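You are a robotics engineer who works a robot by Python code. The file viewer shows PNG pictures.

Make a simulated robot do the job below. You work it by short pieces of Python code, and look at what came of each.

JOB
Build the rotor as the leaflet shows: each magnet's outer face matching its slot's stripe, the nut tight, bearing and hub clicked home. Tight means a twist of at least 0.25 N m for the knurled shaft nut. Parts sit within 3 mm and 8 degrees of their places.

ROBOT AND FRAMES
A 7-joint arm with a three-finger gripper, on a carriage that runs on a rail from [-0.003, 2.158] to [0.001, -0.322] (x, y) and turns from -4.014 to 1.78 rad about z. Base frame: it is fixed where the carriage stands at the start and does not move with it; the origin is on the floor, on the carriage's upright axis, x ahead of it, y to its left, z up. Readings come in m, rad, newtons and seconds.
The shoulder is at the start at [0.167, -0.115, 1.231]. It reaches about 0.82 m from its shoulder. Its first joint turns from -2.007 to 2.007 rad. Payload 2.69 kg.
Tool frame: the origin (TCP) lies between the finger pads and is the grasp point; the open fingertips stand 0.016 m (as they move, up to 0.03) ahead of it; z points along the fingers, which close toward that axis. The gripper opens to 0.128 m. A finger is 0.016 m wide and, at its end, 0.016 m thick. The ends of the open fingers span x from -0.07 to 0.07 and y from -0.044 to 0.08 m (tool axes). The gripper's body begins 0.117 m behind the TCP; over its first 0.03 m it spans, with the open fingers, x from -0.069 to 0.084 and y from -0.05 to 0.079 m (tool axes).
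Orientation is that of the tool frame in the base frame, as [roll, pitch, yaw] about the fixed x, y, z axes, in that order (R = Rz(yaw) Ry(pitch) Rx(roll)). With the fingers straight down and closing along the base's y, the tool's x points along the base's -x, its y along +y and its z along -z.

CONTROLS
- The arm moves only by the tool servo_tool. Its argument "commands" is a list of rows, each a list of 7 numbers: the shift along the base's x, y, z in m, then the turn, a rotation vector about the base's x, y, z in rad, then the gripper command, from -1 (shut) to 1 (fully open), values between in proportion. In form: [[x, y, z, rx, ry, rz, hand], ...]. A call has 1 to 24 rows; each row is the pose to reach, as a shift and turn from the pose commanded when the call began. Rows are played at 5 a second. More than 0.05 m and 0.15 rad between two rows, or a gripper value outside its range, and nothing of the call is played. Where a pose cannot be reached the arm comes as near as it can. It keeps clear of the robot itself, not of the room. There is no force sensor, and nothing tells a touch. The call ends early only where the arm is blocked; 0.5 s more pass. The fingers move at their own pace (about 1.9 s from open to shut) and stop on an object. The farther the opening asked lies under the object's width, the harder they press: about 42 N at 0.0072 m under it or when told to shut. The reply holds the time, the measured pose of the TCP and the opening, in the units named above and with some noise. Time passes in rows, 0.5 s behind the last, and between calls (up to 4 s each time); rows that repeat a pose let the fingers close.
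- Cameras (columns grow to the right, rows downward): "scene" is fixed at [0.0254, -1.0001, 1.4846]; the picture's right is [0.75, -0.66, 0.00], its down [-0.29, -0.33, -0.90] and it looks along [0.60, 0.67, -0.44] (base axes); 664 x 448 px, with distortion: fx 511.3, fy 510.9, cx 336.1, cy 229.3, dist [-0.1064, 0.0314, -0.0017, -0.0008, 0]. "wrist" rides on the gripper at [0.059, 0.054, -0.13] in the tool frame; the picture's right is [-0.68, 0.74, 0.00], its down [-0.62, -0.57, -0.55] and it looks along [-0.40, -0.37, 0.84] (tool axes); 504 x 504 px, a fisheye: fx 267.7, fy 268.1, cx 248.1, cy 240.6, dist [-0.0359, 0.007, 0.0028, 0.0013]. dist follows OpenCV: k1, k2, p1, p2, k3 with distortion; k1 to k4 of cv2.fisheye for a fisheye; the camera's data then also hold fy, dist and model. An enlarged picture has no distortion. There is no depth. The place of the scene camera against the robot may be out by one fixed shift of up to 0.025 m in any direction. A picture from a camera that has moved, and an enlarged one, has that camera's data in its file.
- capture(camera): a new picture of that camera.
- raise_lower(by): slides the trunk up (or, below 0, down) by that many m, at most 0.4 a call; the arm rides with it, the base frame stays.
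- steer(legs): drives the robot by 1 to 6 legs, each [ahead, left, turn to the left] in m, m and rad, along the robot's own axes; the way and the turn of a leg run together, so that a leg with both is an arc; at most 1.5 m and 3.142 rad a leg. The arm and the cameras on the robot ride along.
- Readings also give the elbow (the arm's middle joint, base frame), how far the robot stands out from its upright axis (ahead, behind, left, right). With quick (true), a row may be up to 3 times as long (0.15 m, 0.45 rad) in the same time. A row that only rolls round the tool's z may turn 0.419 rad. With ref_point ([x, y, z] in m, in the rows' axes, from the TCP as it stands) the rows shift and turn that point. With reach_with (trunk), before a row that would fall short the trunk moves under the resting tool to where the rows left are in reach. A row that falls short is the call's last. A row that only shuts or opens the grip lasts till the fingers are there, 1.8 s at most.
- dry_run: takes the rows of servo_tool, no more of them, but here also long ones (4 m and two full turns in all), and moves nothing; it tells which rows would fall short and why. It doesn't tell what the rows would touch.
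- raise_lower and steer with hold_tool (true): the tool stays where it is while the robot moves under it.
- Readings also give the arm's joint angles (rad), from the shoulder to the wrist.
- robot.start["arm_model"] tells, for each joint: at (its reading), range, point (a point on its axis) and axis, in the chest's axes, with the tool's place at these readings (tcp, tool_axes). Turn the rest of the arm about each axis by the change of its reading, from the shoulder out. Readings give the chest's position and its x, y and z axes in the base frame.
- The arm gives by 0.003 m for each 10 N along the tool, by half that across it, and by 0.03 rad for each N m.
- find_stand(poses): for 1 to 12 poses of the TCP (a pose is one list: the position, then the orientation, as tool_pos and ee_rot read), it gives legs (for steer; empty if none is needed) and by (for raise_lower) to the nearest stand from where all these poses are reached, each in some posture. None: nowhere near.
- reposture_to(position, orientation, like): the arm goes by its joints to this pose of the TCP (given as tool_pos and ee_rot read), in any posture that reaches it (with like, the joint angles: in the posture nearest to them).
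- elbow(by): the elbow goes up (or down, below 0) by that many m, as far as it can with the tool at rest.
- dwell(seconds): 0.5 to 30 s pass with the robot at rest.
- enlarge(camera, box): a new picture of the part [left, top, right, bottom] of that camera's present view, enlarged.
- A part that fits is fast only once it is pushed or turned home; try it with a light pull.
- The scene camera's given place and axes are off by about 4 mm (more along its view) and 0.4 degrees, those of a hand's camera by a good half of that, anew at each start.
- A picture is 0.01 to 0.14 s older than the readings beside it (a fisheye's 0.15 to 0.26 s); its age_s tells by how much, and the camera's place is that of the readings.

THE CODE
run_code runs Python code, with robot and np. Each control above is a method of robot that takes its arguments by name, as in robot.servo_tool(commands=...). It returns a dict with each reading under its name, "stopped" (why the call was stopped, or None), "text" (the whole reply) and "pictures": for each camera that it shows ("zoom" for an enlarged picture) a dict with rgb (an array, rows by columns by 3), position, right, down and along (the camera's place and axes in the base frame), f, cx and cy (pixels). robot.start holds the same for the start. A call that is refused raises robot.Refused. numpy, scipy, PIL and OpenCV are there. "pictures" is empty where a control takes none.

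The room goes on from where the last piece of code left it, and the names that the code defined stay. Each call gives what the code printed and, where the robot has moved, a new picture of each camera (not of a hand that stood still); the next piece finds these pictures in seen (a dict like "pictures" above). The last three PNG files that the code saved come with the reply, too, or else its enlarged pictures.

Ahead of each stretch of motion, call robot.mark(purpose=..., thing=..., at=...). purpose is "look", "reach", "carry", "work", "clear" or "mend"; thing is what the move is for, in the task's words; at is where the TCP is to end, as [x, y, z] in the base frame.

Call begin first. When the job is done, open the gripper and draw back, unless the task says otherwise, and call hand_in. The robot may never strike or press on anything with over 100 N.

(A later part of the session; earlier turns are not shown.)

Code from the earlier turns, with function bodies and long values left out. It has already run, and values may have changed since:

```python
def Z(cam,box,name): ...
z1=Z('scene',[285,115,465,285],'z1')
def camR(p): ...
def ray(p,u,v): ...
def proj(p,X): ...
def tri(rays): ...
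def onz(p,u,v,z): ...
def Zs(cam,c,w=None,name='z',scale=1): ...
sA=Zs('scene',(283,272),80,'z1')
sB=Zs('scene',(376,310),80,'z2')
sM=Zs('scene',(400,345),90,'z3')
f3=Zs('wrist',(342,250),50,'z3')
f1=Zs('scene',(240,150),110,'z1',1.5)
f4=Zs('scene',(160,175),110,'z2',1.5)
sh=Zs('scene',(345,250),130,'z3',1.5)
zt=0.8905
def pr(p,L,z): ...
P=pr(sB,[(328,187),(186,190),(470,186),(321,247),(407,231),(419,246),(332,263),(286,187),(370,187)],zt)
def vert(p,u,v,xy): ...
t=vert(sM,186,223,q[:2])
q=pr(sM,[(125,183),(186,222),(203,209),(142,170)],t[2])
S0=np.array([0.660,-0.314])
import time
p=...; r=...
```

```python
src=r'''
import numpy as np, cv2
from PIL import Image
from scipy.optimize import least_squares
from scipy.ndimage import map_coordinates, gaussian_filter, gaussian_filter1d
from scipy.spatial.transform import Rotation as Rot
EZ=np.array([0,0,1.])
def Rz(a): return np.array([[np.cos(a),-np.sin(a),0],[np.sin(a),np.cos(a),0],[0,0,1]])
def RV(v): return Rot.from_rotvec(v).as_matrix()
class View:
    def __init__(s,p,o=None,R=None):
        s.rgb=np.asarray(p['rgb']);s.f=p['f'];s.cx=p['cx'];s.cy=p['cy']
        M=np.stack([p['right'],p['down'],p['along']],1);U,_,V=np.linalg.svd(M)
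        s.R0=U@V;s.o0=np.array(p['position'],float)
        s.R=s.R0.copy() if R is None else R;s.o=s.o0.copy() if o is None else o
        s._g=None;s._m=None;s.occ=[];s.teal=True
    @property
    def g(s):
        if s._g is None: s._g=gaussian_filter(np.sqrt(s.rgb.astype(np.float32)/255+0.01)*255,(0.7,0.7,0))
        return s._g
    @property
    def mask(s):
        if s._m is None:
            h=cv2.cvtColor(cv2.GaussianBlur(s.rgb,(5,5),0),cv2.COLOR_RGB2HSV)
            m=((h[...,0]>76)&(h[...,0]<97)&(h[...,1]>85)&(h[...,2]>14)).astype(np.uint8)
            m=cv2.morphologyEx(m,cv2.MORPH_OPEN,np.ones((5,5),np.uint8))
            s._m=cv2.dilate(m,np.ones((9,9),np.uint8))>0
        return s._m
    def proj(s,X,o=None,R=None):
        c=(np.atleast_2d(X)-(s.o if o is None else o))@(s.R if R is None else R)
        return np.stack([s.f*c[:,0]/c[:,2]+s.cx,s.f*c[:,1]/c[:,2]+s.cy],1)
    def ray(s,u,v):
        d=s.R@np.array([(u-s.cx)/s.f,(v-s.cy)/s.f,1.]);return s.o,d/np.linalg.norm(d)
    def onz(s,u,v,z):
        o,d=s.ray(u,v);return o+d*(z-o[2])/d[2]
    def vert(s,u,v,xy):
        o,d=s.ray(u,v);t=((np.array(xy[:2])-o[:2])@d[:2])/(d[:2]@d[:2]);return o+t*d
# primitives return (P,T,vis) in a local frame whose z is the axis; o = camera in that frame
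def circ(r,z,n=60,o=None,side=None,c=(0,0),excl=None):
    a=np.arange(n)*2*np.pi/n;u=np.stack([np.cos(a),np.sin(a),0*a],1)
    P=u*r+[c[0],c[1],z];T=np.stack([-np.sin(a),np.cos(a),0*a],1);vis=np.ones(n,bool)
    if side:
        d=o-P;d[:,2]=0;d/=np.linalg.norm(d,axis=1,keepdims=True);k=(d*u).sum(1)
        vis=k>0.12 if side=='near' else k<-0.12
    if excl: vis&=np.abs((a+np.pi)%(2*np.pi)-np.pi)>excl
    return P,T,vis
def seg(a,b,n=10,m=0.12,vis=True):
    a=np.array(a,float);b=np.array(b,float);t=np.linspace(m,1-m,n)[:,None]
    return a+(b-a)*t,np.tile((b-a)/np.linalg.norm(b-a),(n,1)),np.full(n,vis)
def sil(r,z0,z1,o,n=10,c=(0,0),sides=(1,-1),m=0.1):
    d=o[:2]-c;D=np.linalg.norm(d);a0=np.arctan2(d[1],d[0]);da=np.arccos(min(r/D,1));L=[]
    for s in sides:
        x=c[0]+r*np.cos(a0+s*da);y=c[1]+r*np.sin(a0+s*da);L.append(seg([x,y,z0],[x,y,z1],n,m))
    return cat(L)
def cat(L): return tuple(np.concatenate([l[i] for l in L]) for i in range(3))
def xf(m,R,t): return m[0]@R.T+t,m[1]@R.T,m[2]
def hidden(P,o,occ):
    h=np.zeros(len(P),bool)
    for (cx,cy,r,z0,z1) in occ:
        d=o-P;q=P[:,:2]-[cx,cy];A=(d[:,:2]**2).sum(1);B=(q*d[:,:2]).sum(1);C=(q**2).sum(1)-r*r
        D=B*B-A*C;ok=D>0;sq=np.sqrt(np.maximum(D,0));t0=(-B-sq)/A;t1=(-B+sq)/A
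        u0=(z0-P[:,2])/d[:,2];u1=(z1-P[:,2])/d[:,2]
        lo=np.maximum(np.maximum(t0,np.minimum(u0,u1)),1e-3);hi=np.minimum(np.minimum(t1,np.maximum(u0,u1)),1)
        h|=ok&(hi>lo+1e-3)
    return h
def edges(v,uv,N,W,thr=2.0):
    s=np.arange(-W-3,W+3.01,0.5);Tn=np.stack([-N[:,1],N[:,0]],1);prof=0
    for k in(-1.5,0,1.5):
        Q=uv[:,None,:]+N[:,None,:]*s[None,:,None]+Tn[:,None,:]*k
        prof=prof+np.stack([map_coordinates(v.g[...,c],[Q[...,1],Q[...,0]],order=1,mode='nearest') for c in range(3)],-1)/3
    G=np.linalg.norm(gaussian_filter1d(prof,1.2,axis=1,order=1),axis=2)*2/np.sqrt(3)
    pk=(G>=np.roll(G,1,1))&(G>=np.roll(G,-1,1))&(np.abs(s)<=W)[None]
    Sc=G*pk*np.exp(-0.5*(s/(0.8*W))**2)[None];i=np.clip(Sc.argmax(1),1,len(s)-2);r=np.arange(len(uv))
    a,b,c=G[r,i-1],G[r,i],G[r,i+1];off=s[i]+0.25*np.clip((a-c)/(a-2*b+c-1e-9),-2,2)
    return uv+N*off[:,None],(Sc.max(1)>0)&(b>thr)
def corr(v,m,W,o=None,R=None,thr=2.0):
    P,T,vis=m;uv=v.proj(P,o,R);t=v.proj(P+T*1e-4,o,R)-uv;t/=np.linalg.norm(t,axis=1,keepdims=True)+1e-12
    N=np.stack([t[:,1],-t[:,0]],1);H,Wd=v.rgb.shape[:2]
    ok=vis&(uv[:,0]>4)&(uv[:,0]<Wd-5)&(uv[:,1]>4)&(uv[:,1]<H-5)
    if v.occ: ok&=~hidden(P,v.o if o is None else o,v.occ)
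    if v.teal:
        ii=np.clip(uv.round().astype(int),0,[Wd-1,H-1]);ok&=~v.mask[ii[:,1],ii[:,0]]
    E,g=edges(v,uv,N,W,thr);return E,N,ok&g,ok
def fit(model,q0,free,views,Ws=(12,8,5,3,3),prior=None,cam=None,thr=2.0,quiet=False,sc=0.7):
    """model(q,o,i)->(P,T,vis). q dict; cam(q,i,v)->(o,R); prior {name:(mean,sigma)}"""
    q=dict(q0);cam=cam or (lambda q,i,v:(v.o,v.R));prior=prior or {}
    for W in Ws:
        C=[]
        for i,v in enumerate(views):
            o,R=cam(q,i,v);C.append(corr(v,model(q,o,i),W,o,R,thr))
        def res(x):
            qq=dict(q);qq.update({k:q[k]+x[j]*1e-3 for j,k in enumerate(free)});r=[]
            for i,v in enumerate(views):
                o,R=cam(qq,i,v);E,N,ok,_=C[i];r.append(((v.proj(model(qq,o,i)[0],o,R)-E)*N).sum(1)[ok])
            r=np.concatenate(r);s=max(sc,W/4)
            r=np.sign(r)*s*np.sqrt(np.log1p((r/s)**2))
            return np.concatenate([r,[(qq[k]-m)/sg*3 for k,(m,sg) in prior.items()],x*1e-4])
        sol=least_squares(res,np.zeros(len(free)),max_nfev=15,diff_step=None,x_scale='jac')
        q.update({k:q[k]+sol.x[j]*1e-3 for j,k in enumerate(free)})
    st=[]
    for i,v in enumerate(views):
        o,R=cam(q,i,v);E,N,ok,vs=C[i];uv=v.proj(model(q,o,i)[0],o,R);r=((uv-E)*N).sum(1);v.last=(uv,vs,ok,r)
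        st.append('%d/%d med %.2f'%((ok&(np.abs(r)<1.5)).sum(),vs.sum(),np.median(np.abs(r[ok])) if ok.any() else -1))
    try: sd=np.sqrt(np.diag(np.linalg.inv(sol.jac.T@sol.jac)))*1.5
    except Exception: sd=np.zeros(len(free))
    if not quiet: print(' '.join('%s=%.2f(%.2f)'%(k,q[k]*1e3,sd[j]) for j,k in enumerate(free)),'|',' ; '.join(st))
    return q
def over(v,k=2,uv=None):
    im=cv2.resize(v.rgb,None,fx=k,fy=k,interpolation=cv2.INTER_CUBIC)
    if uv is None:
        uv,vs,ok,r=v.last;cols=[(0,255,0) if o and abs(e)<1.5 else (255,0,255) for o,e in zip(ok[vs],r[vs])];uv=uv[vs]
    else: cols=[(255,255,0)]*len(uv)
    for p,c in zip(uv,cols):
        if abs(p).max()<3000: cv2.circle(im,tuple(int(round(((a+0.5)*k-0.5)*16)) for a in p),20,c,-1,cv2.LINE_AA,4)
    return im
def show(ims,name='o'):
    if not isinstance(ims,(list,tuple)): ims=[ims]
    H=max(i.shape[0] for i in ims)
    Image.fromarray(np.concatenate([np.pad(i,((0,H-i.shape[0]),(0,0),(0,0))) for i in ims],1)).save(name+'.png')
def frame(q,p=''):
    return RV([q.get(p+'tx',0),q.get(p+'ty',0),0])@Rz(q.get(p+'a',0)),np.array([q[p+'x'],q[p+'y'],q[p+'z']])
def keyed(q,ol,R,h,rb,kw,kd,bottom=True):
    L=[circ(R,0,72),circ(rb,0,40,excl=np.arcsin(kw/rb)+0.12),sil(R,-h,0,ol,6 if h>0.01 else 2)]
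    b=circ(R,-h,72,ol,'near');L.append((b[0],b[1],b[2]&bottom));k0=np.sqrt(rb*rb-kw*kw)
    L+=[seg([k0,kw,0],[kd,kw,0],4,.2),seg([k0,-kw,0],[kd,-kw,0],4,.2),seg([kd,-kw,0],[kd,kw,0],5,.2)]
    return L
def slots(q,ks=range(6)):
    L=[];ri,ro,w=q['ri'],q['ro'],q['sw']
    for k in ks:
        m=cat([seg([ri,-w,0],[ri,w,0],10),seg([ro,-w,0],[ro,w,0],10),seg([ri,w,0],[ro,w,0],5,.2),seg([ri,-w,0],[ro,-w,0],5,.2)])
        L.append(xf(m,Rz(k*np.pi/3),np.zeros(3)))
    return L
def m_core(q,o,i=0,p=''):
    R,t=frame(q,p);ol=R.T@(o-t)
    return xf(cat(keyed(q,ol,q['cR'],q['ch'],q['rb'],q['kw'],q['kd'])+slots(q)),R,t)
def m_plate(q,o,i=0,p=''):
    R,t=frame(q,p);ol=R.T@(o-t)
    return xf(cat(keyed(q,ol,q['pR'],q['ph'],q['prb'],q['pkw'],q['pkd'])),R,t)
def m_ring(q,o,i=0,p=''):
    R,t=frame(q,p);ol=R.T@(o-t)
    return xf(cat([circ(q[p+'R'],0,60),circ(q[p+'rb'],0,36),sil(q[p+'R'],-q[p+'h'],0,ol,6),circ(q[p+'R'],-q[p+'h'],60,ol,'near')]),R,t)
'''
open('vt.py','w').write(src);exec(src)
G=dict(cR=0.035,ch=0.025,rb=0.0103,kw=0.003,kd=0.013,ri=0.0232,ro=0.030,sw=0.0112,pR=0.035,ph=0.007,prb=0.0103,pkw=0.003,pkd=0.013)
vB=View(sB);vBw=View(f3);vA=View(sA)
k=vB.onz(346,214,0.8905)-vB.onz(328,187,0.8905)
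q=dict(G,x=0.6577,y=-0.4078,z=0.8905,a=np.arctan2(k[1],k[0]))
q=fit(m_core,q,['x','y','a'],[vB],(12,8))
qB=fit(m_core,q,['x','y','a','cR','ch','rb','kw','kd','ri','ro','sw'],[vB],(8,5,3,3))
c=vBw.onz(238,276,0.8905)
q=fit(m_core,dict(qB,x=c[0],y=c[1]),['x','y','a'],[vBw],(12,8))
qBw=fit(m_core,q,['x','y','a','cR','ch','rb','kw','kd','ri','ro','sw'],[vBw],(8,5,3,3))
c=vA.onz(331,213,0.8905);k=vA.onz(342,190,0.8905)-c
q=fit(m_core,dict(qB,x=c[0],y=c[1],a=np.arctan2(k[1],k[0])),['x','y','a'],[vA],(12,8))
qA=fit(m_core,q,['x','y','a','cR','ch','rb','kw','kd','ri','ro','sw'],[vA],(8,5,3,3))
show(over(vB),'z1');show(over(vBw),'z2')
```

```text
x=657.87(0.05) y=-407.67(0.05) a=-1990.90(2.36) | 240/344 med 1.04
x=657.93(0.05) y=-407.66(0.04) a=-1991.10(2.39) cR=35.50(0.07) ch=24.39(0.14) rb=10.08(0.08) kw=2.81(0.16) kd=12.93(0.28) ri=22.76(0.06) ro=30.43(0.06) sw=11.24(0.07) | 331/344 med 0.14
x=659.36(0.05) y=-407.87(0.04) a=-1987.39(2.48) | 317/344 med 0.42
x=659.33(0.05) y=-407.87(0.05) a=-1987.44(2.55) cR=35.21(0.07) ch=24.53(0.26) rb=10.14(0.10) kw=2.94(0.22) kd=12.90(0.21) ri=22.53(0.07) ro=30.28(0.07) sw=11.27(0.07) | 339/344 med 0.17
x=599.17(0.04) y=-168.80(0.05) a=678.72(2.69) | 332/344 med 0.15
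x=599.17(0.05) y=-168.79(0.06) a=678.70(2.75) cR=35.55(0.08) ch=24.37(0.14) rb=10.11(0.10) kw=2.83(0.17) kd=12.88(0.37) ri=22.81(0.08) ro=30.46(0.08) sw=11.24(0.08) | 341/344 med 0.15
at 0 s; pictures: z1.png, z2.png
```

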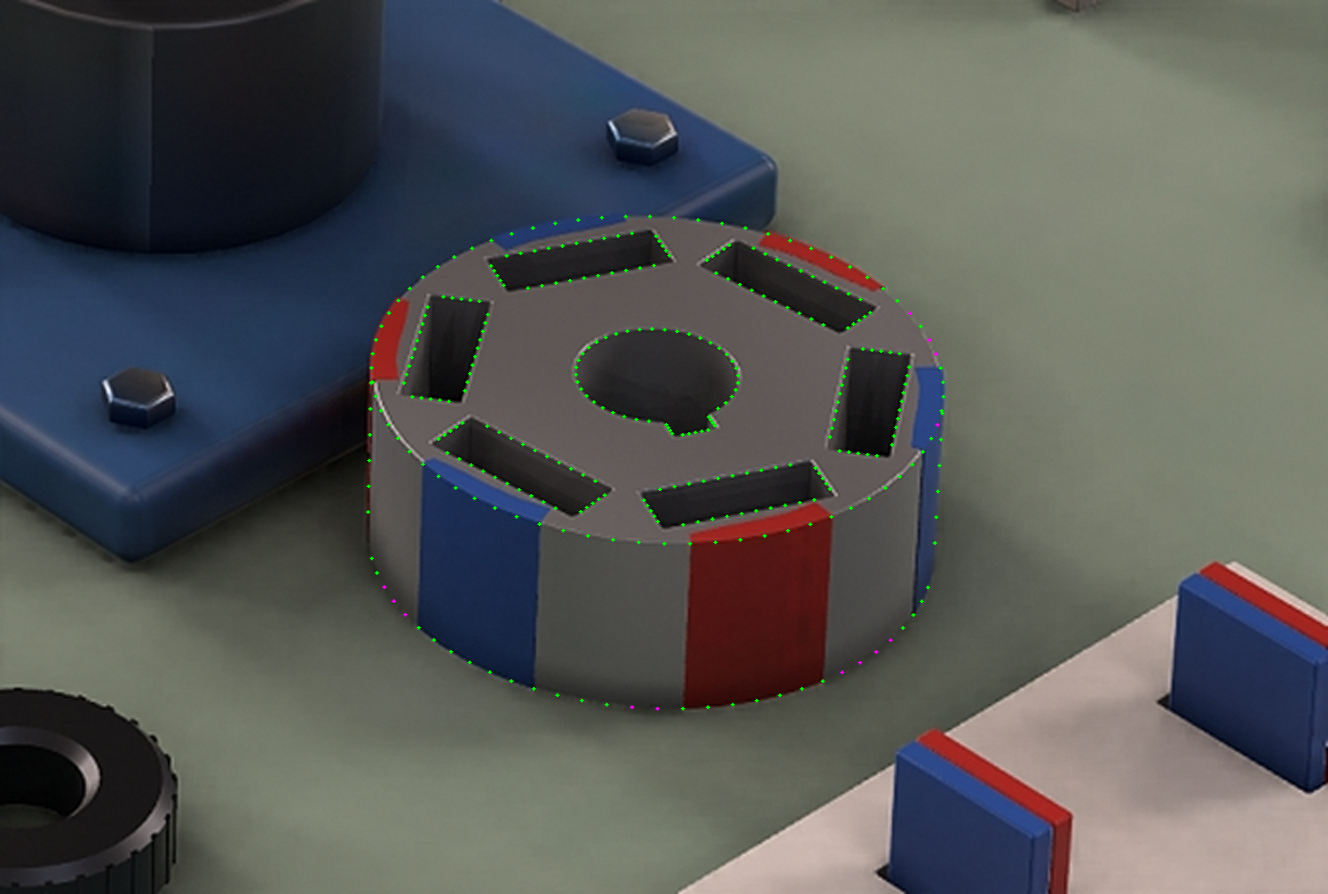

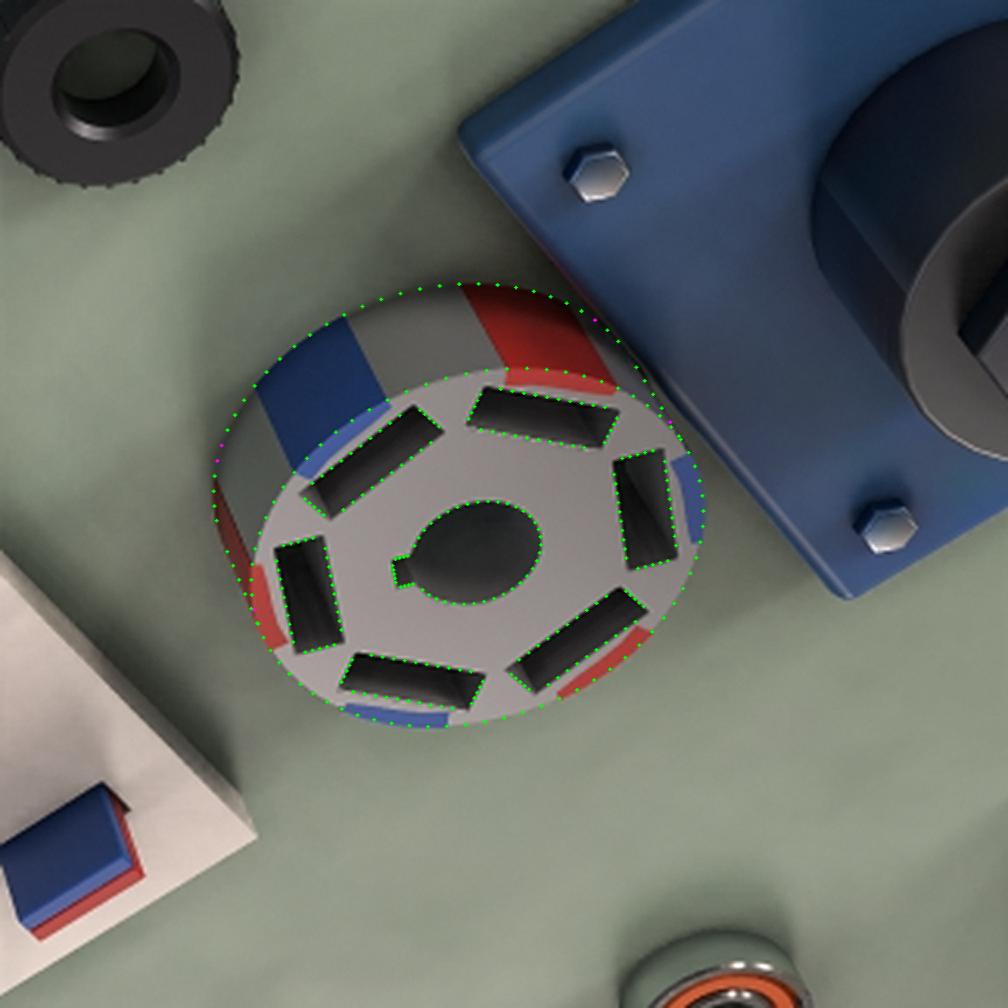

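```python
src2=r'''
def box(hx,hy,h,ol,n=8,top=True,bot=False,zlo=None,mid=True,rr=0.0004):
    # top face at z=0; rounded edges pulled in a little
    L=[];e=rr*0.29;X=hx-e;Y=hy-e;zl=-h if zlo is None else zlo
    fx={1:ol[0]>hx,-1:ol[0]<-hx};fy={1:ol[1]>hy,-1:ol[1]<-hy}
    for s in(1,-1):
        L.append(seg([s*X,-Y,-e],[s*X,Y,-e],n,vis=top and not fx[s]));L.append(seg([-X,s*Y,-e],[X,s*Y,-e],4,.2,vis=top and not fy[s]))
        L.append(seg([s*X,-Y,-h+e],[s*X,Y,-h+e],n,vis=bot and fx[s]));L.append(seg([-X,s*Y,-h+e],[X,s*Y,-h+e],4,.2,vis=bot and fy[s]))
        for t in(1,-1): L.append(seg([s*X,t*Y,zl],[s*X,t*Y,0],n,vis=fx[s]!=fy[t]))
        L.append(seg([0,s*hy,zl],[0,s*hy,0],n,vis=mid and fy[s] and abs(ol[1])>0.2*np.linalg.norm(ol[:2])))
    L.append(seg([0,-Y,0],[0,Y,0],n,vis=mid and top))
    return cat(L)
def m_mag(q,o,i=0,p='',bot=False,zlo=-0.014):
    R,t=frame(q,p);ol=R.T@(o-t)
    return xf(box(q['mt'],q['mw'],q['mh'],ol,bot=bot,zlo=zlo),R,t)
def m_shaft(q,o,i=0,p='s',zmin=-1,key=True):
    # origin: shoulder top; x toward the key
    R,t=frame(q,p);ol=R.T@(o-t)
    L=[sil(q['r1'],0.004,q['h1']-0.002,ol,20),sil(q['r3'],q['h2']+0.001,q['h3']-0.001,ol,12),sil(q['r4'],q['h3']+0.001,q['h4']-0.001,ol,12),circ(q['r4']-q['c4'],q['h4'],24),
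       sil(q['r0'],-0.010,0,ol,6),circ(q['r0']-0.0003,0,40,ol,'near')]
    b=box((q['kr']-0.006)/2,q['kh'],q['h1']-0.004,ol-[(q['kr']+0.006)/2,0,q['h1']-0.004],n=16,top=False,mid=False,rr=0)
    K=[]
    for s in(1,-1):
        K.append(seg([q['kr'],s*q['kh'],0.004],[q['kr'],s*q['kh'],q['h1']-0.004],16,vis=key and (ol[0]>q['kr'] or s*ol[1]>0)))
    m=cat(L+K);vis=m[2]&(m[0][:,2]>zmin)
    # what the key hides of the 18 mm part
    vis&=~(hidden(m[0],ol,[(q['kr']-0.002,0,0.003,0,q['h1'])])&(np.arange(len(vis))<40))
    if zmin<0: vis&=~hidden(m[0],ol,[(0,0,q['r1']-0.0005,0,q['h1'])])
    return xf((m[0],m[1],vis),R,t)
'''
open('vt.py','a').write(src2);exec(src2)
G.update(mt=0.0032,mw=0.0105,mh=0.023,r0=0.0147,r1=0.0091,r3=0.006,r4=0.005,c4=0.001,h1=0.064,h2=0.080,h3=0.1015,h4=0.1215,kr=0.012,kh=0.002)
vS=View(Zs('scene',(345,250),130,None))
q=dict(G,sx=0.6603,sy=-0.3143,sz=0.9354,sa=np.pi)
q=fit(m_shaft,q,['sx','sy'],[vS],(4,3),prior={'sx':(0.6603,0.001)})
qS=fit(m_shaft,q,['sx','sy','sz','r0','r1','r3','r4','h4','kr','kh'],[vS],(3,3,2),prior={'sx':(0.6603,0.0002)})
show(over(vS),'z1')
vM=View(sM)
q=dict(G,x=0.5748,y=-0.4934,z=0.8932,a=0.02)
qM=fit(m_mag,q,['x','y','a','mt','mw'],[vM],(6,4,3,3))
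show(over(vM),'z2')
vP1=View(Zs('scene',(225,246),60,None));vP2=View(Zs('scene',(303,252),60,None))
show([vP1.rgb,vP2.rgb],'z3')
```

```text
sx=660.72(0.23) sy=-313.56(0.25) | 130/154 med 0.61
sx=660.30(0.10) sy=-314.12(0.17) sz=936.79(0.31) r0=14.44(0.25) r1=9.54(0.19) r3=5.85(0.13) r4=4.78(0.13) h4=120.35(0.34) kr=12.37(0.19) kh=2.35(0.16) | 150/154 med 0.18
x=575.35(0.14) y=-492.80(0.16) a=-2.09(21.46) mt=3.46(0.15) mw=10.77(0.18) | 44/44 med 0.11
at 0 s; pictures: z1.png, z2.png, z3.png
```

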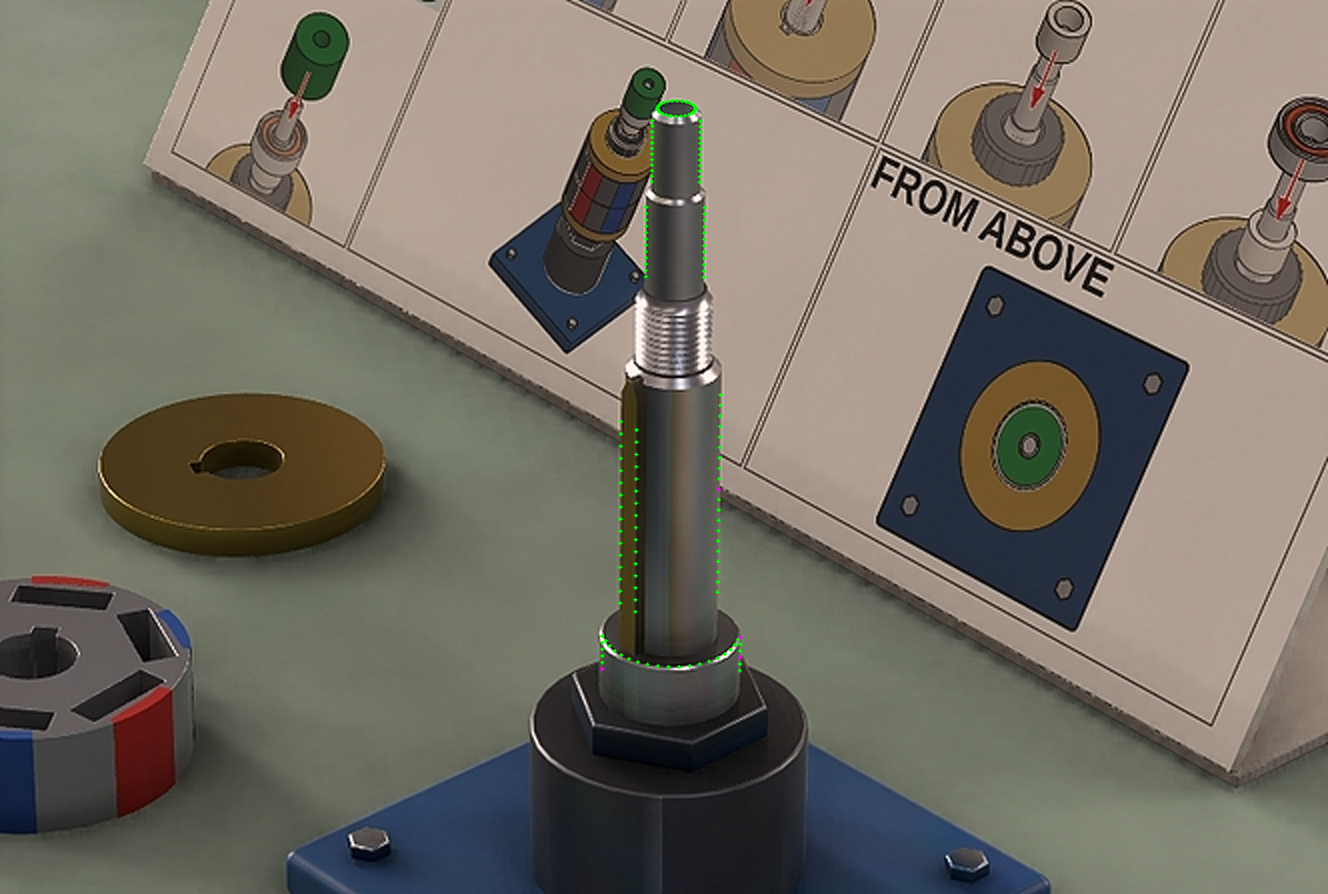

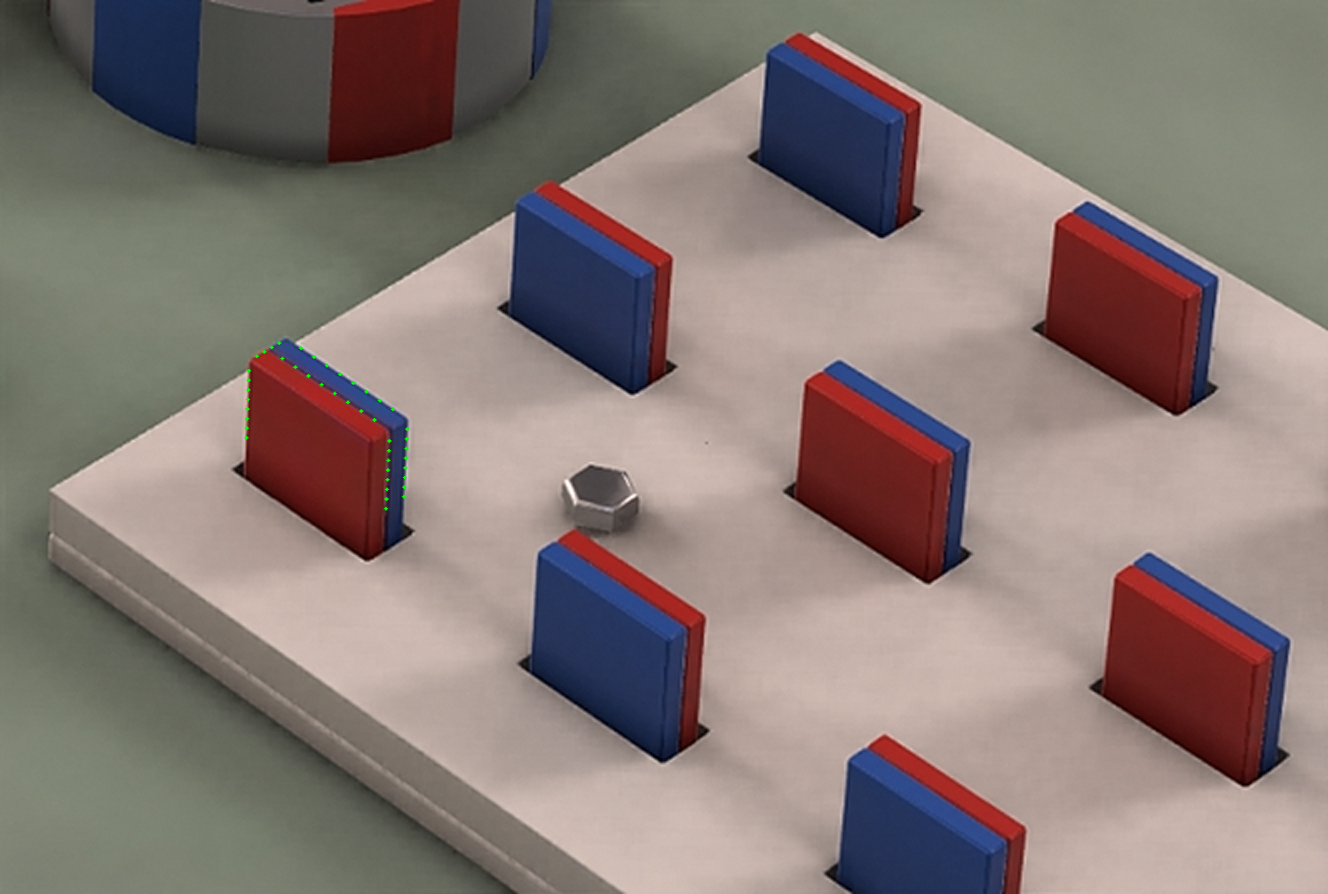

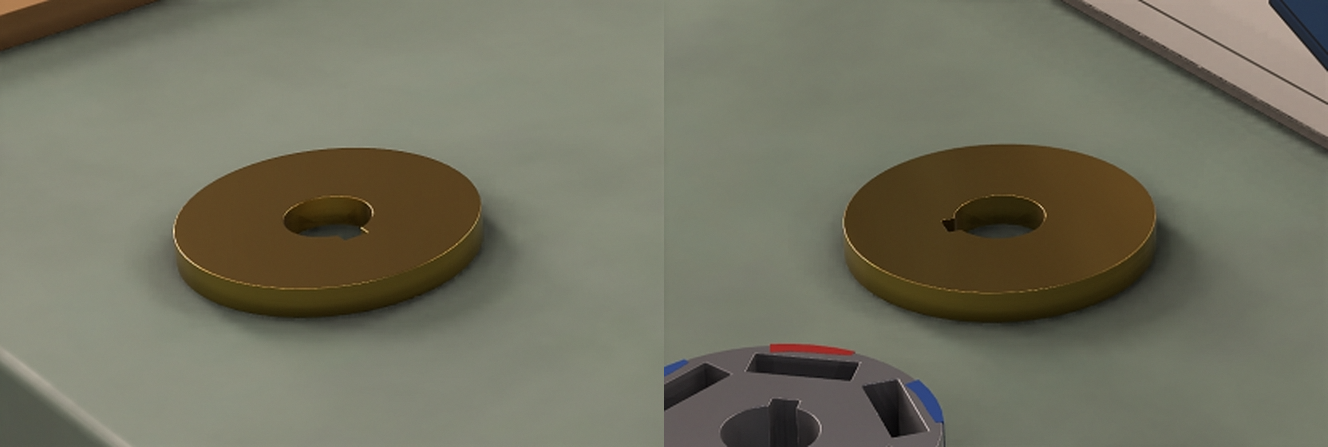

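```python
zp=0.8735
for nm,v,c,k in(('P1',vP1,(328,216),(357,236)),('P2',vP2,(1000-664,216),(945-664,226))):
    c=v.onz(*c,zp);k=v.onz(*k,zp)-c
    q=fit(m_plate,dict(G,x=c[0],y=c[1],z=zp,a=np.arctan2(k[1],k[0])),['x','y','pR'],[v],(10,6))
    globals()['q'+nm]=fit(m_plate,q,['x','y','a','pR','ph','prb','pkw','pkd'],[v],(5,3,3))
show([over(vP1,1.5)[100:550,150:850],over(vP2,1.5)[100:550,150:850]],'z1')
v1=View(z1)
bl=v1.onz(119,288,0.867);br=v1.onz(402,440,0.867);print(bl,br,v1.onz(535,376,0.867))
# top corners: lie in the planes through the bottom corners, square to the bottom edge
e=(br-bl)/np.linalg.norm(br-bl)
for b,(u,v) in((bl,(222,29)),(br,(535,121))):
    o,d=v1.ray(u,v);t=((b-o)@e)/(d@e);print(o+t*d)
vK=View(Zs('wrist',(385,252),50,'z2',2))
vK2=View(Zs('scene',(345,236),60,'z3',2))
```

```text
x=578.24(0.06) y=56.63(0.09) pR=35.56(0.06) | 143/156 med 0.60
x=578.29(0.07) y=56.79(0.10) a=-1584.57(15.98) pR=35.48(0.07) ph=7.42(0.12) prb=10.08(0.09) pkw=2.87(0.17) pkd=12.76(0.33) | 149/156 med 0.26
x=710.70(0.07) y=-102.68(0.07) pR=35.47(0.06) | 138/156 med 0.56
x=710.76(0.08) y=-102.59(0.08) a=2761.76(23.41) pR=35.42(0.07) ph=7.38(0.11) prb=10.05(0.10) pkw=2.72(0.25) pkd=12.93(0.18) | 146/157 med 0.22
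[0.7964 0.0497 0.867 ] [ 0.7939 -0.3601  0.867 ] [ 0.974  -0.3673  0.867 ]
[0.9445 0.0487 1.1251]
[ 0.9398 -0.361   1.1257]
at 0 s; pictures: z1.png, z2.png, z3.png
```

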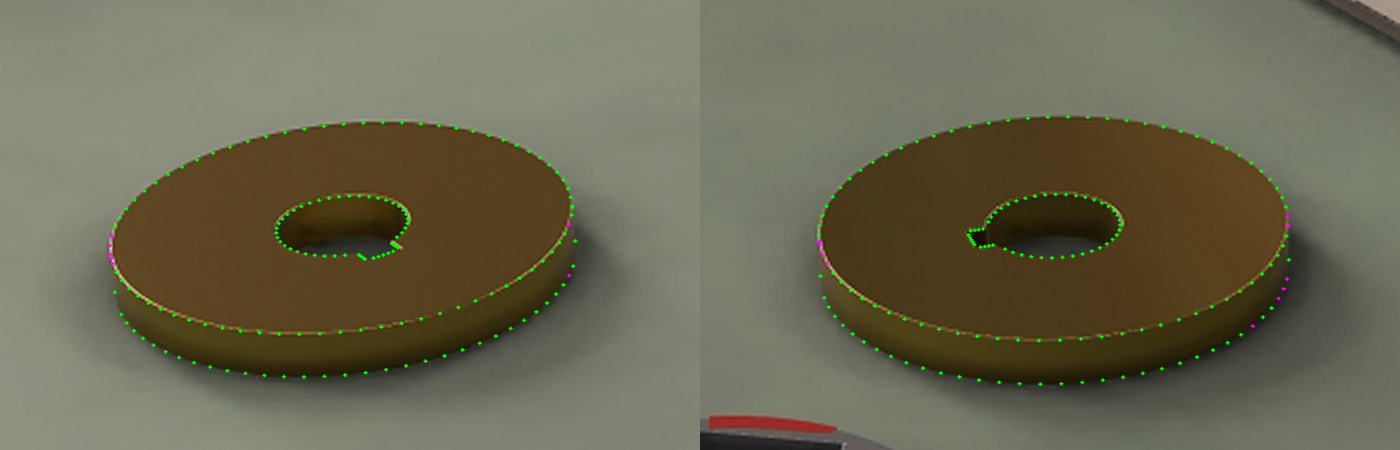

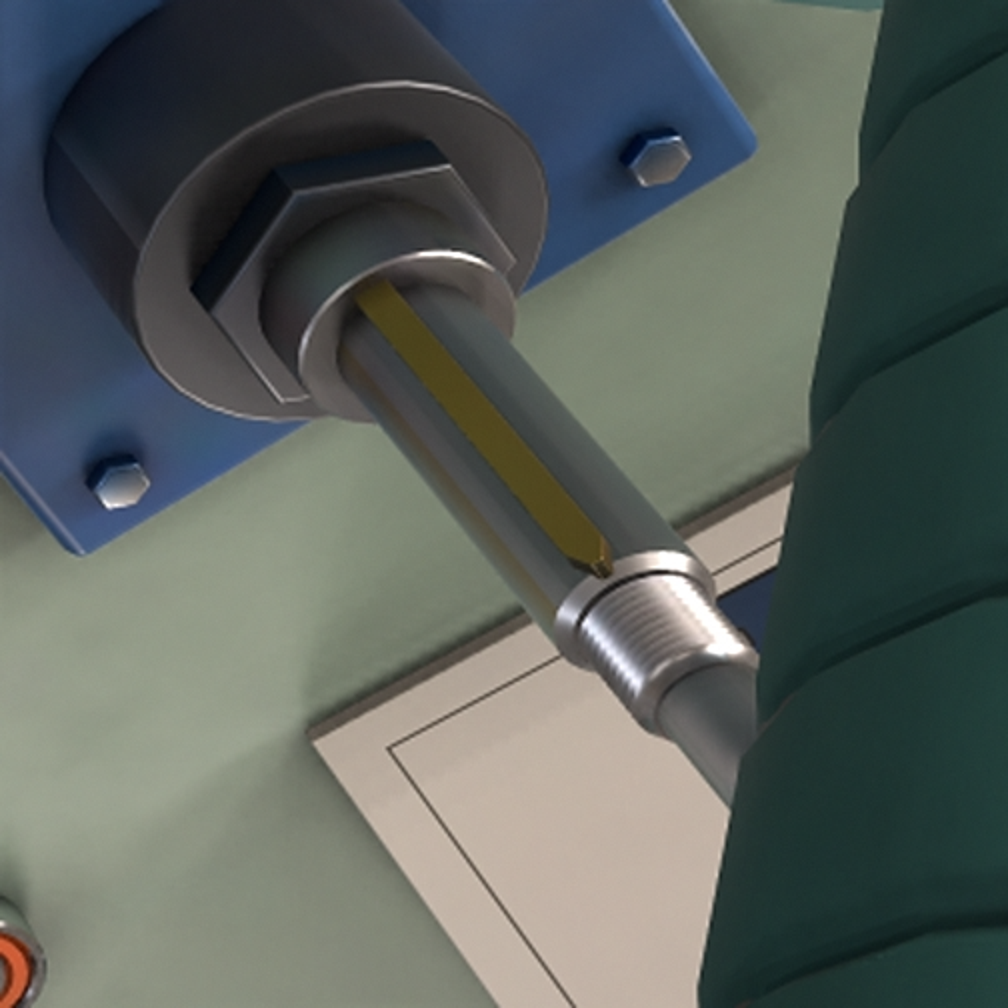

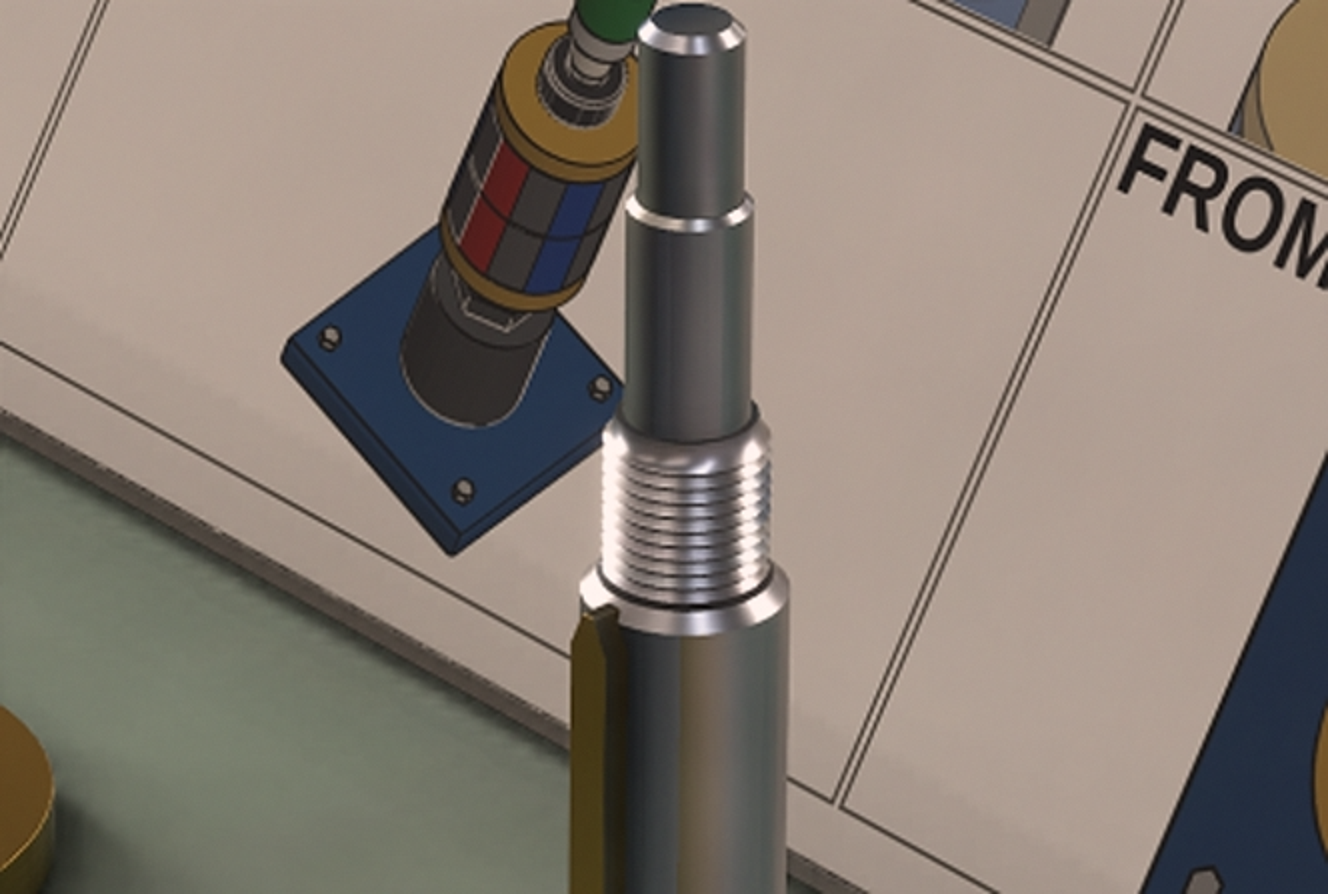

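```python
AM=robot.start['arm_model']
def FK(qj,chest=np.zeros(3),head=0.0,allp=False):
    T=np.eye(4);pts=[]
    for i in range(7):
        a=np.array(AM['axis'][i],float);a/=np.linalg.norm(a);p=np.array(AM['point'][i])
        pts.append(T[:3,:3]@p+T[:3,3])
        M=np.eye(4);M[:3,:3]=RV(a*(qj[i]-AM['at'][i]));M[:3,3]=p-M[:3,:3]@p;T=T@M
    H=Rz(head);P=H@(T[:3,:3]@np.array(AM['tcp'])+T[:3,3])+chest;R=H@T[:3,:3]@np.array(AM['tool_axes']).T
    return (P,R,np.array(pts)@H.T+chest) if allp else (P,R)
for e in (0.035,0.1,0.2,0.3,0.5,0.8):
    qq=list(AM['at']);qq[3]=e;pts=FK(qq,allp=True)[2];print(e,np.linalg.norm(pts[5]-pts[2]))
for n,p in dict(shaft=[0.66,-0.314,0.96],shafthi=[0.66,-0.314,1.11],P1=[0.575,0.05,0.895],P2=[0.708,-0.105,0.895],A=[0.599,-0.17,0.9],far=[0.671,-0.645,0.91],bearing=[0.793,-0.433,0.9],hub=[0.812,-0.687,0.9]).items():
    r=robot.find_stand(poses=[p+[np.pi,0,np.pi]]);print(n,r['text'])
sc=View(Zs('scene',(480,360),360,'z1',2))
```

```text
0.035 0.5213828128065362
0.1 0.5230995719325019
0.2 0.5246728783774365
0.3 0.5249484822268324
0.5 0.5216070876302219
0.8 0.5069531250382051
shaft legs: [[0.0004, -0.2235, 0.0], [0.0, 0.0, 0.262]]
by: 0.0
shafthi legs: [[0.0004, -0.2235, 0.0], [0.0, 0.0, 0.262]]
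by: 0.1
P1 legs: [[-0.0001, 0.0765, 0.0]]
by: 0.0
P2 legs: [[0.0001, -0.0735, 0.0], [0.0, 0.0, 0.524]]
by: 0.0
A legs: []
by: 0.0
far legs: None
by: None
bearing legs: None
by: None
hub legs: None
by: None
at 0 s; pictures: scene, wrist, z1.png
```

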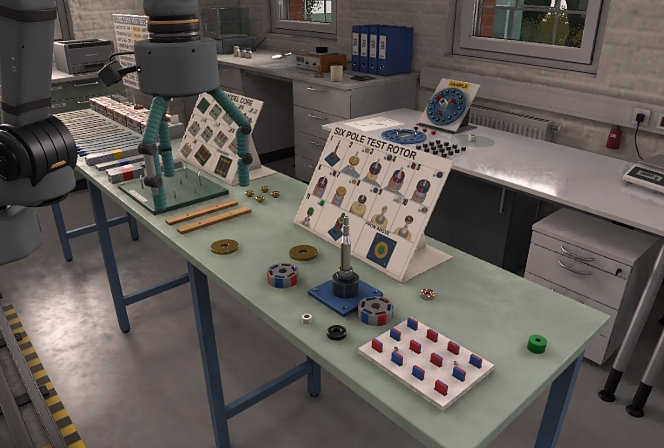

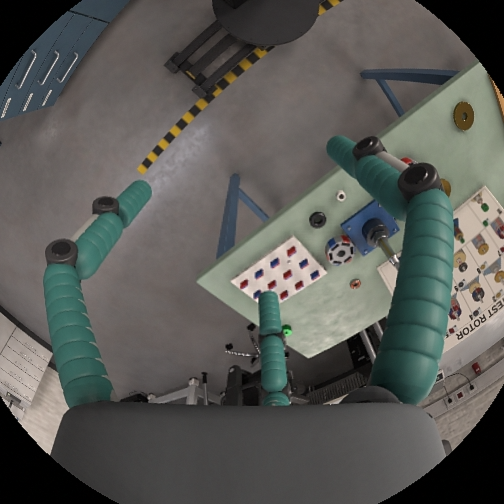

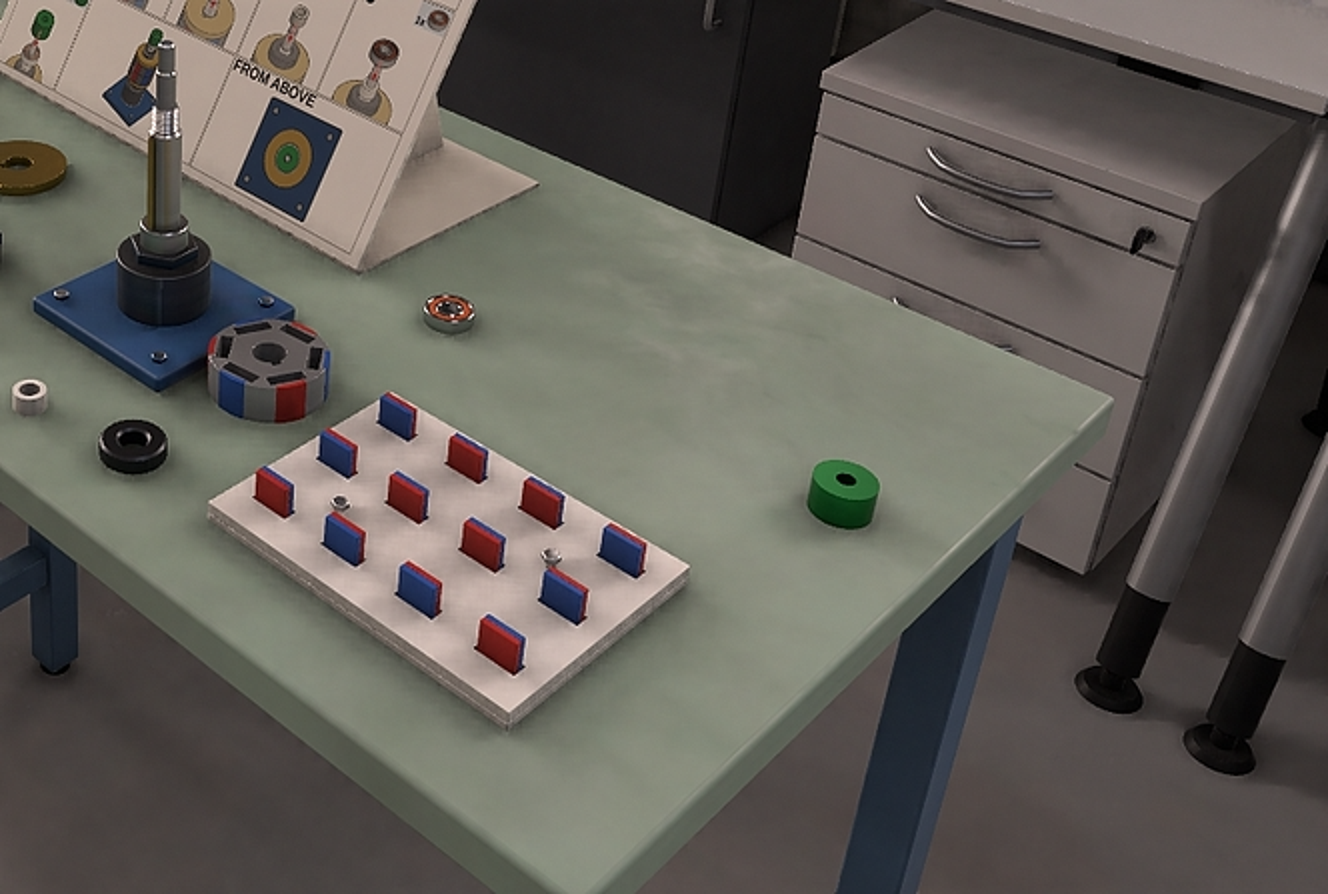

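```python
src3=r'''
def Rdown(yaw): return Rz(yaw)@np.diag([1.,-1,-1])
def hand(op): return float(np.clip(2*op/0.128-1,-1,1))
def rpy2R(e): return Rot.from_euler('xyz',e).as_matrix()
def yawof(R): return np.arctan2(R[1,0]-R[0,1]*-1,R[0,0]-R[1,1])
def wrap(a): return (a+np.pi)%(2*np.pi)-np.pi
def poseR(s): return RV([s[4],s[5],0])@Rdown(s[3])
# a state is [x,y,z,yaw,tiltx,tilty,opening]
def path(s0,wps,rad=0.04,v=0.045,w=0.145,acc=0.018,vend=None,vstart=None):
    W=[np.array(s0,float)]+[np.array(a,float) for a in wps];P=[W[0]]
    def ln(a,b): return max(np.linalg.norm(a[:3]-b[:3]),np.linalg.norm(a[3:6]-b[3:6])*0.02,1e-6)
    rads=rad if isinstance(rad,(list,tuple)) else [rad]*len(W)
    for i in range(1,len(W)-1):
        a,b,c=W[i-1:i+2];ra=min(rads[i-1]/ln(a,b),0.5 if i>1 else 0.9);rc=min(rads[i-1]/ln(b,c),0.5 if i<len(W)-2 else 0.9)
        p0=b+(a-b)*ra;p2=b+(c-b)*rc
        for t in np.linspace(0,1,30)[1:]: P.append(P[-1]+(p0-P[-1])/(30-round(t*29)))
        for t in np.linspace(0,1,30)[1:]: P.append((1-t)**2*p0+2*t*(1-t)*b+t*t*p2)
    l=P[-1]
    for t in np.linspace(0,1,60)[1:]: P.append(l+(W[-1]-l)*t)
    P=np.array(P);d=np.diff(P,axis=0)
    ds=np.maximum.reduce([np.linalg.norm(d[:,:3],axis=1),np.linalg.norm(d[:,3:6],axis=1)*v/w,np.abs(d[:,6])*v/0.014])+1e-9
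    S=np.concatenate([[0],np.cumsum(ds)]);g=np.linspace(0,S[-1],800);gm=(g[1:]+g[:-1])/2
    vv=np.minimum(v,np.sqrt(2*acc*np.minimum(gm,S[-1]-gm)))
    if vend: vv=np.minimum(vv,np.sqrt(vend[0]**2+2*acc*np.maximum(S[-1]-vend[1]-gm,0)))
    if vstart: vv=np.minimum(vv,np.sqrt(vstart[0]**2+2*acc*np.maximum(gm-vstart[1],0)))
    T=np.concatenate([[0],np.cumsum(np.diff(g)/vv)]);n=max(1,int(np.ceil(T[-1])))
    s=np.interp(np.arange(1,n+1)*T[-1]/n,T,g)
    return np.stack([np.interp(s,S,P[:,j]) for j in range(7)],1)
def rows_of(s0,St):
    R0=poseR(s0)
    return [[float(a) for a in (*(s[:3]-s0[:3]),*Rot.from_matrix(poseR(s)@R0.T).as_rotvec(),hand(s[6]))] for s in St]
LOG=[]
def note(r):
    global LAST
    LAST=r;P=np.array(r['tool_pos']);R=rpy2R(r['ee_rot']);e=Rot.from_matrix(R@poseR(CMD).T).as_rotvec()
    LOG.append((CMD.copy(),{k:v for k,v in r.items() if k!='pictures'}))
    print('t %.1f stop=%s pos'%(r['time'],r['stopped']),P,'err mm',((P-CMD[:3])*1e3).round(1),'mrad',(e*1e3).round(0),'open',r['opening'],'q',r['joint angles'],'chest z',r['chest position'][2])
def play(St,**kw):
    global CMD
    St=np.atleast_2d(St)
    while len(St):
        n=len(St) if len(St)<=24 else min(24,int(np.ceil(len(St)/np.ceil(len(St)/24))))
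        r=robot.servo_tool(commands=rows_of(CMD,St[:n]),**kw);CMD=St[n-1].copy();St=St[n:];note(r)
        if r['stopped']: print(r['text']);raise RuntimeError('stopped')
    return r
def dry(St): 
    St=np.atleast_2d(St);i=np.unique(np.linspace(0,len(St)-1,min(24,len(St))).round().astype(int))
    return robot.dry_run(commands=rows_of(CMD,St[i]))['text']
def mk(p,t,at): robot.mark(purpose=p,thing=t,at=[round(float(a),4) for a in at[:3]])
'''
open('mv.py','w').write(src3);exec(src3)
mk('reach','end plate',[0.708,-0.105,0.896])
r=robot.steer(legs=[[0,-0.21,0]])
print(r['text'])
for k,p in r['pictures'].items(): print(k,p['position'],p['along'],p['right'])
```

```text
time: 2.2
tool_pos: [0.3111, -0.5897, 1.2433]
ee_rot: [3.142, 0.0, -3.14]
opening: 0.128
joint angles: [0.82, 0.258, 0.115, 1.641, -0.499, 1.658, -1.578]
elbow: [0.2015, -0.3808, 1.5326]
trunk travel left (down, up): [-0.868, 0.122]
robot x, y, heading: [0.0031, -0.2059, 0.001]
stands out: [0.391, 0.219, 2.576, 0.433]
chest position: [-0.0011, -0.2063, 1.2511]
chest axes: [[1.0, 0.0015, 0.0], [-0.0015, 1.0, -0.0004], [0.0, 0.0004, 1.0]]
at 2 s; pictures: scene, wrist
```

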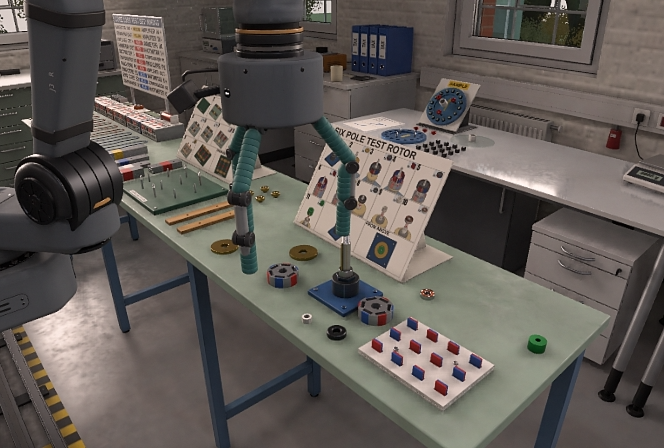

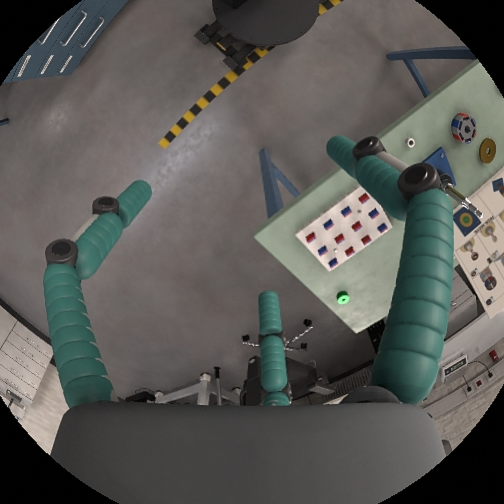

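```python
CMD=np.array([*r['tool_pos'],np.pi+0.001,0,0,0.128]);LAST=r
def full(cam): return robot.capture(camera=cam)['pictures'][cam]
def projfull(p,X):
    c=((np.atleast_2d(X)-p['position'])@camR(p)).astype(float);K=np.array([[p['f'],0,p['cx']],[0,p['fy'],p['cy']],[0,0,1]])
    if p['model']=='fisheye': return cv2.fisheye.projectPoints(c[:,None],np.zeros(3),np.zeros(3),K,np.array(p['dist']))[0][:,0]
    return cv2.projectPoints(c,np.zeros(3),np.zeros(3),K,np.array(p['dist']))[0][:,0]
PS=full('scene');PW=full('wrist')
def mount(p,r):
    R=rpy2R(r['ee_rot']);return R.T@(p['position']-r['tool_pos']),R.T@camR(p)
print(mount(robot.start['pictures']['wrist'],robot.start));print(mount(PW,r))
def look(cam,X,w=None,name=None,scale=1):
    p=PS if cam=='scene' else PW
    v=View(Zs(cam,projfull(p,X)[0],w,name,scale));v.cam=cam;v.cmd=CMD.copy();v.read={k:a for k,a in LAST.items() if k!='pictures'};return v
fS1=look('scene',CMD[:3]+[0,0,0.03],260,'z1',2)
wA1=look('wrist',[0.599,-0.17,0.89],40);wM1=look('wrist',[0.62,-0.56,0.89],100);wH1=look('wrist',[0.812,-0.687,0.88],40);wP21=look('wrist',[0.708,-0.105,0.875],30);wS1=look('wrist',[0.66,-0.314,1.0],60)
show([wA1.rgb,wM1.rgb,wH1.rgb],'z2');show([wP21.rgb,wS1.rgb],'z3')
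y2=np.radians(160)-(np.pi-qP2['a'])
St=path(CMD,[[0.66,-0.16,1.12,y2+0.1,0,0,0.09],[0.708,-0.105,1.0,y2,0,0,0.086],[0.708,-0.105,0.94,y2,0,0,0.086]],rad=[0.12,0.05])
print(St,dry(St))
```

```text
(array([ 0.0582,  0.0549, -0.1305]), array([[-0.6766, -0.6169, -0.4021],
       [ 0.7363, -0.5651, -0.3721],
       [ 0.0023, -0.5478,  0.8366]]))
(array([ 0.0594,  0.056 , -0.1316]), array([[-0.6761, -0.6162, -0.404 ],
       [ 0.7368, -0.5657, -0.3702],
       [-0.0004, -0.548 ,  0.8365]]))
[[ 0.3172 -0.5821  1.2411  3.1315  0.      0.      0.1273]
 [ 0.3334 -0.5622  1.2354  3.1023  0.      0.      0.1256]
 [ 0.3585 -0.5313  1.2265  3.057   0.      0.      0.1228]
 [ 0.3849 -0.4988  1.2172  3.0093  0.      0.      0.12  ]
 [ 0.4114 -0.4662  1.2079  2.9616  0.      0.      0.1171]
 [ 0.4378 -0.4337  1.1985  2.9138  0.      0.      0.1142]
 [ 0.4642 -0.4011  1.1892  2.8661  0.      0.      0.1113]
 [ 0.4907 -0.3685  1.1798  2.8184  0.      0.      0.1084]
 [ 0.5171 -0.336   1.1705  2.7707  0.      0.      0.1056]
 [ 0.5435 -0.3034  1.1612  2.723   0.      0.      0.1027]
 [ 0.57   -0.2709  1.1518  2.6752  0.      0.      0.0998]
 [ 0.5964 -0.2384  1.1422  2.6275  0.      0.      0.0969]
 [ 0.6223 -0.2066  1.1296  2.5803  0.      0.      0.0942]
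 [ 0.6471 -0.1764  1.1119  2.5343  0.      0.      0.0916]
 [ 0.6695 -0.1495  1.087   2.4918  0.      0.      0.0893]
 [ 0.6866 -0.1295  1.0534  2.4572  0.      0.      0.0878]
 [ 0.6999 -0.1143  1.0155  2.4296  0.      0.      0.0867]
 [ 0.7068 -0.1064  0.9762  2.4152  0.      0.      0.0861]
 [ 0.708  -0.105   0.95    2.4127  0.      0.      0.086 ]
 [ 0.708  -0.105   0.94    2.4127  0.      0.      0.086 ]] every row is in reach
at 2 s; pictures: scene, wrist, z1.png, z2.png, z3.png
```

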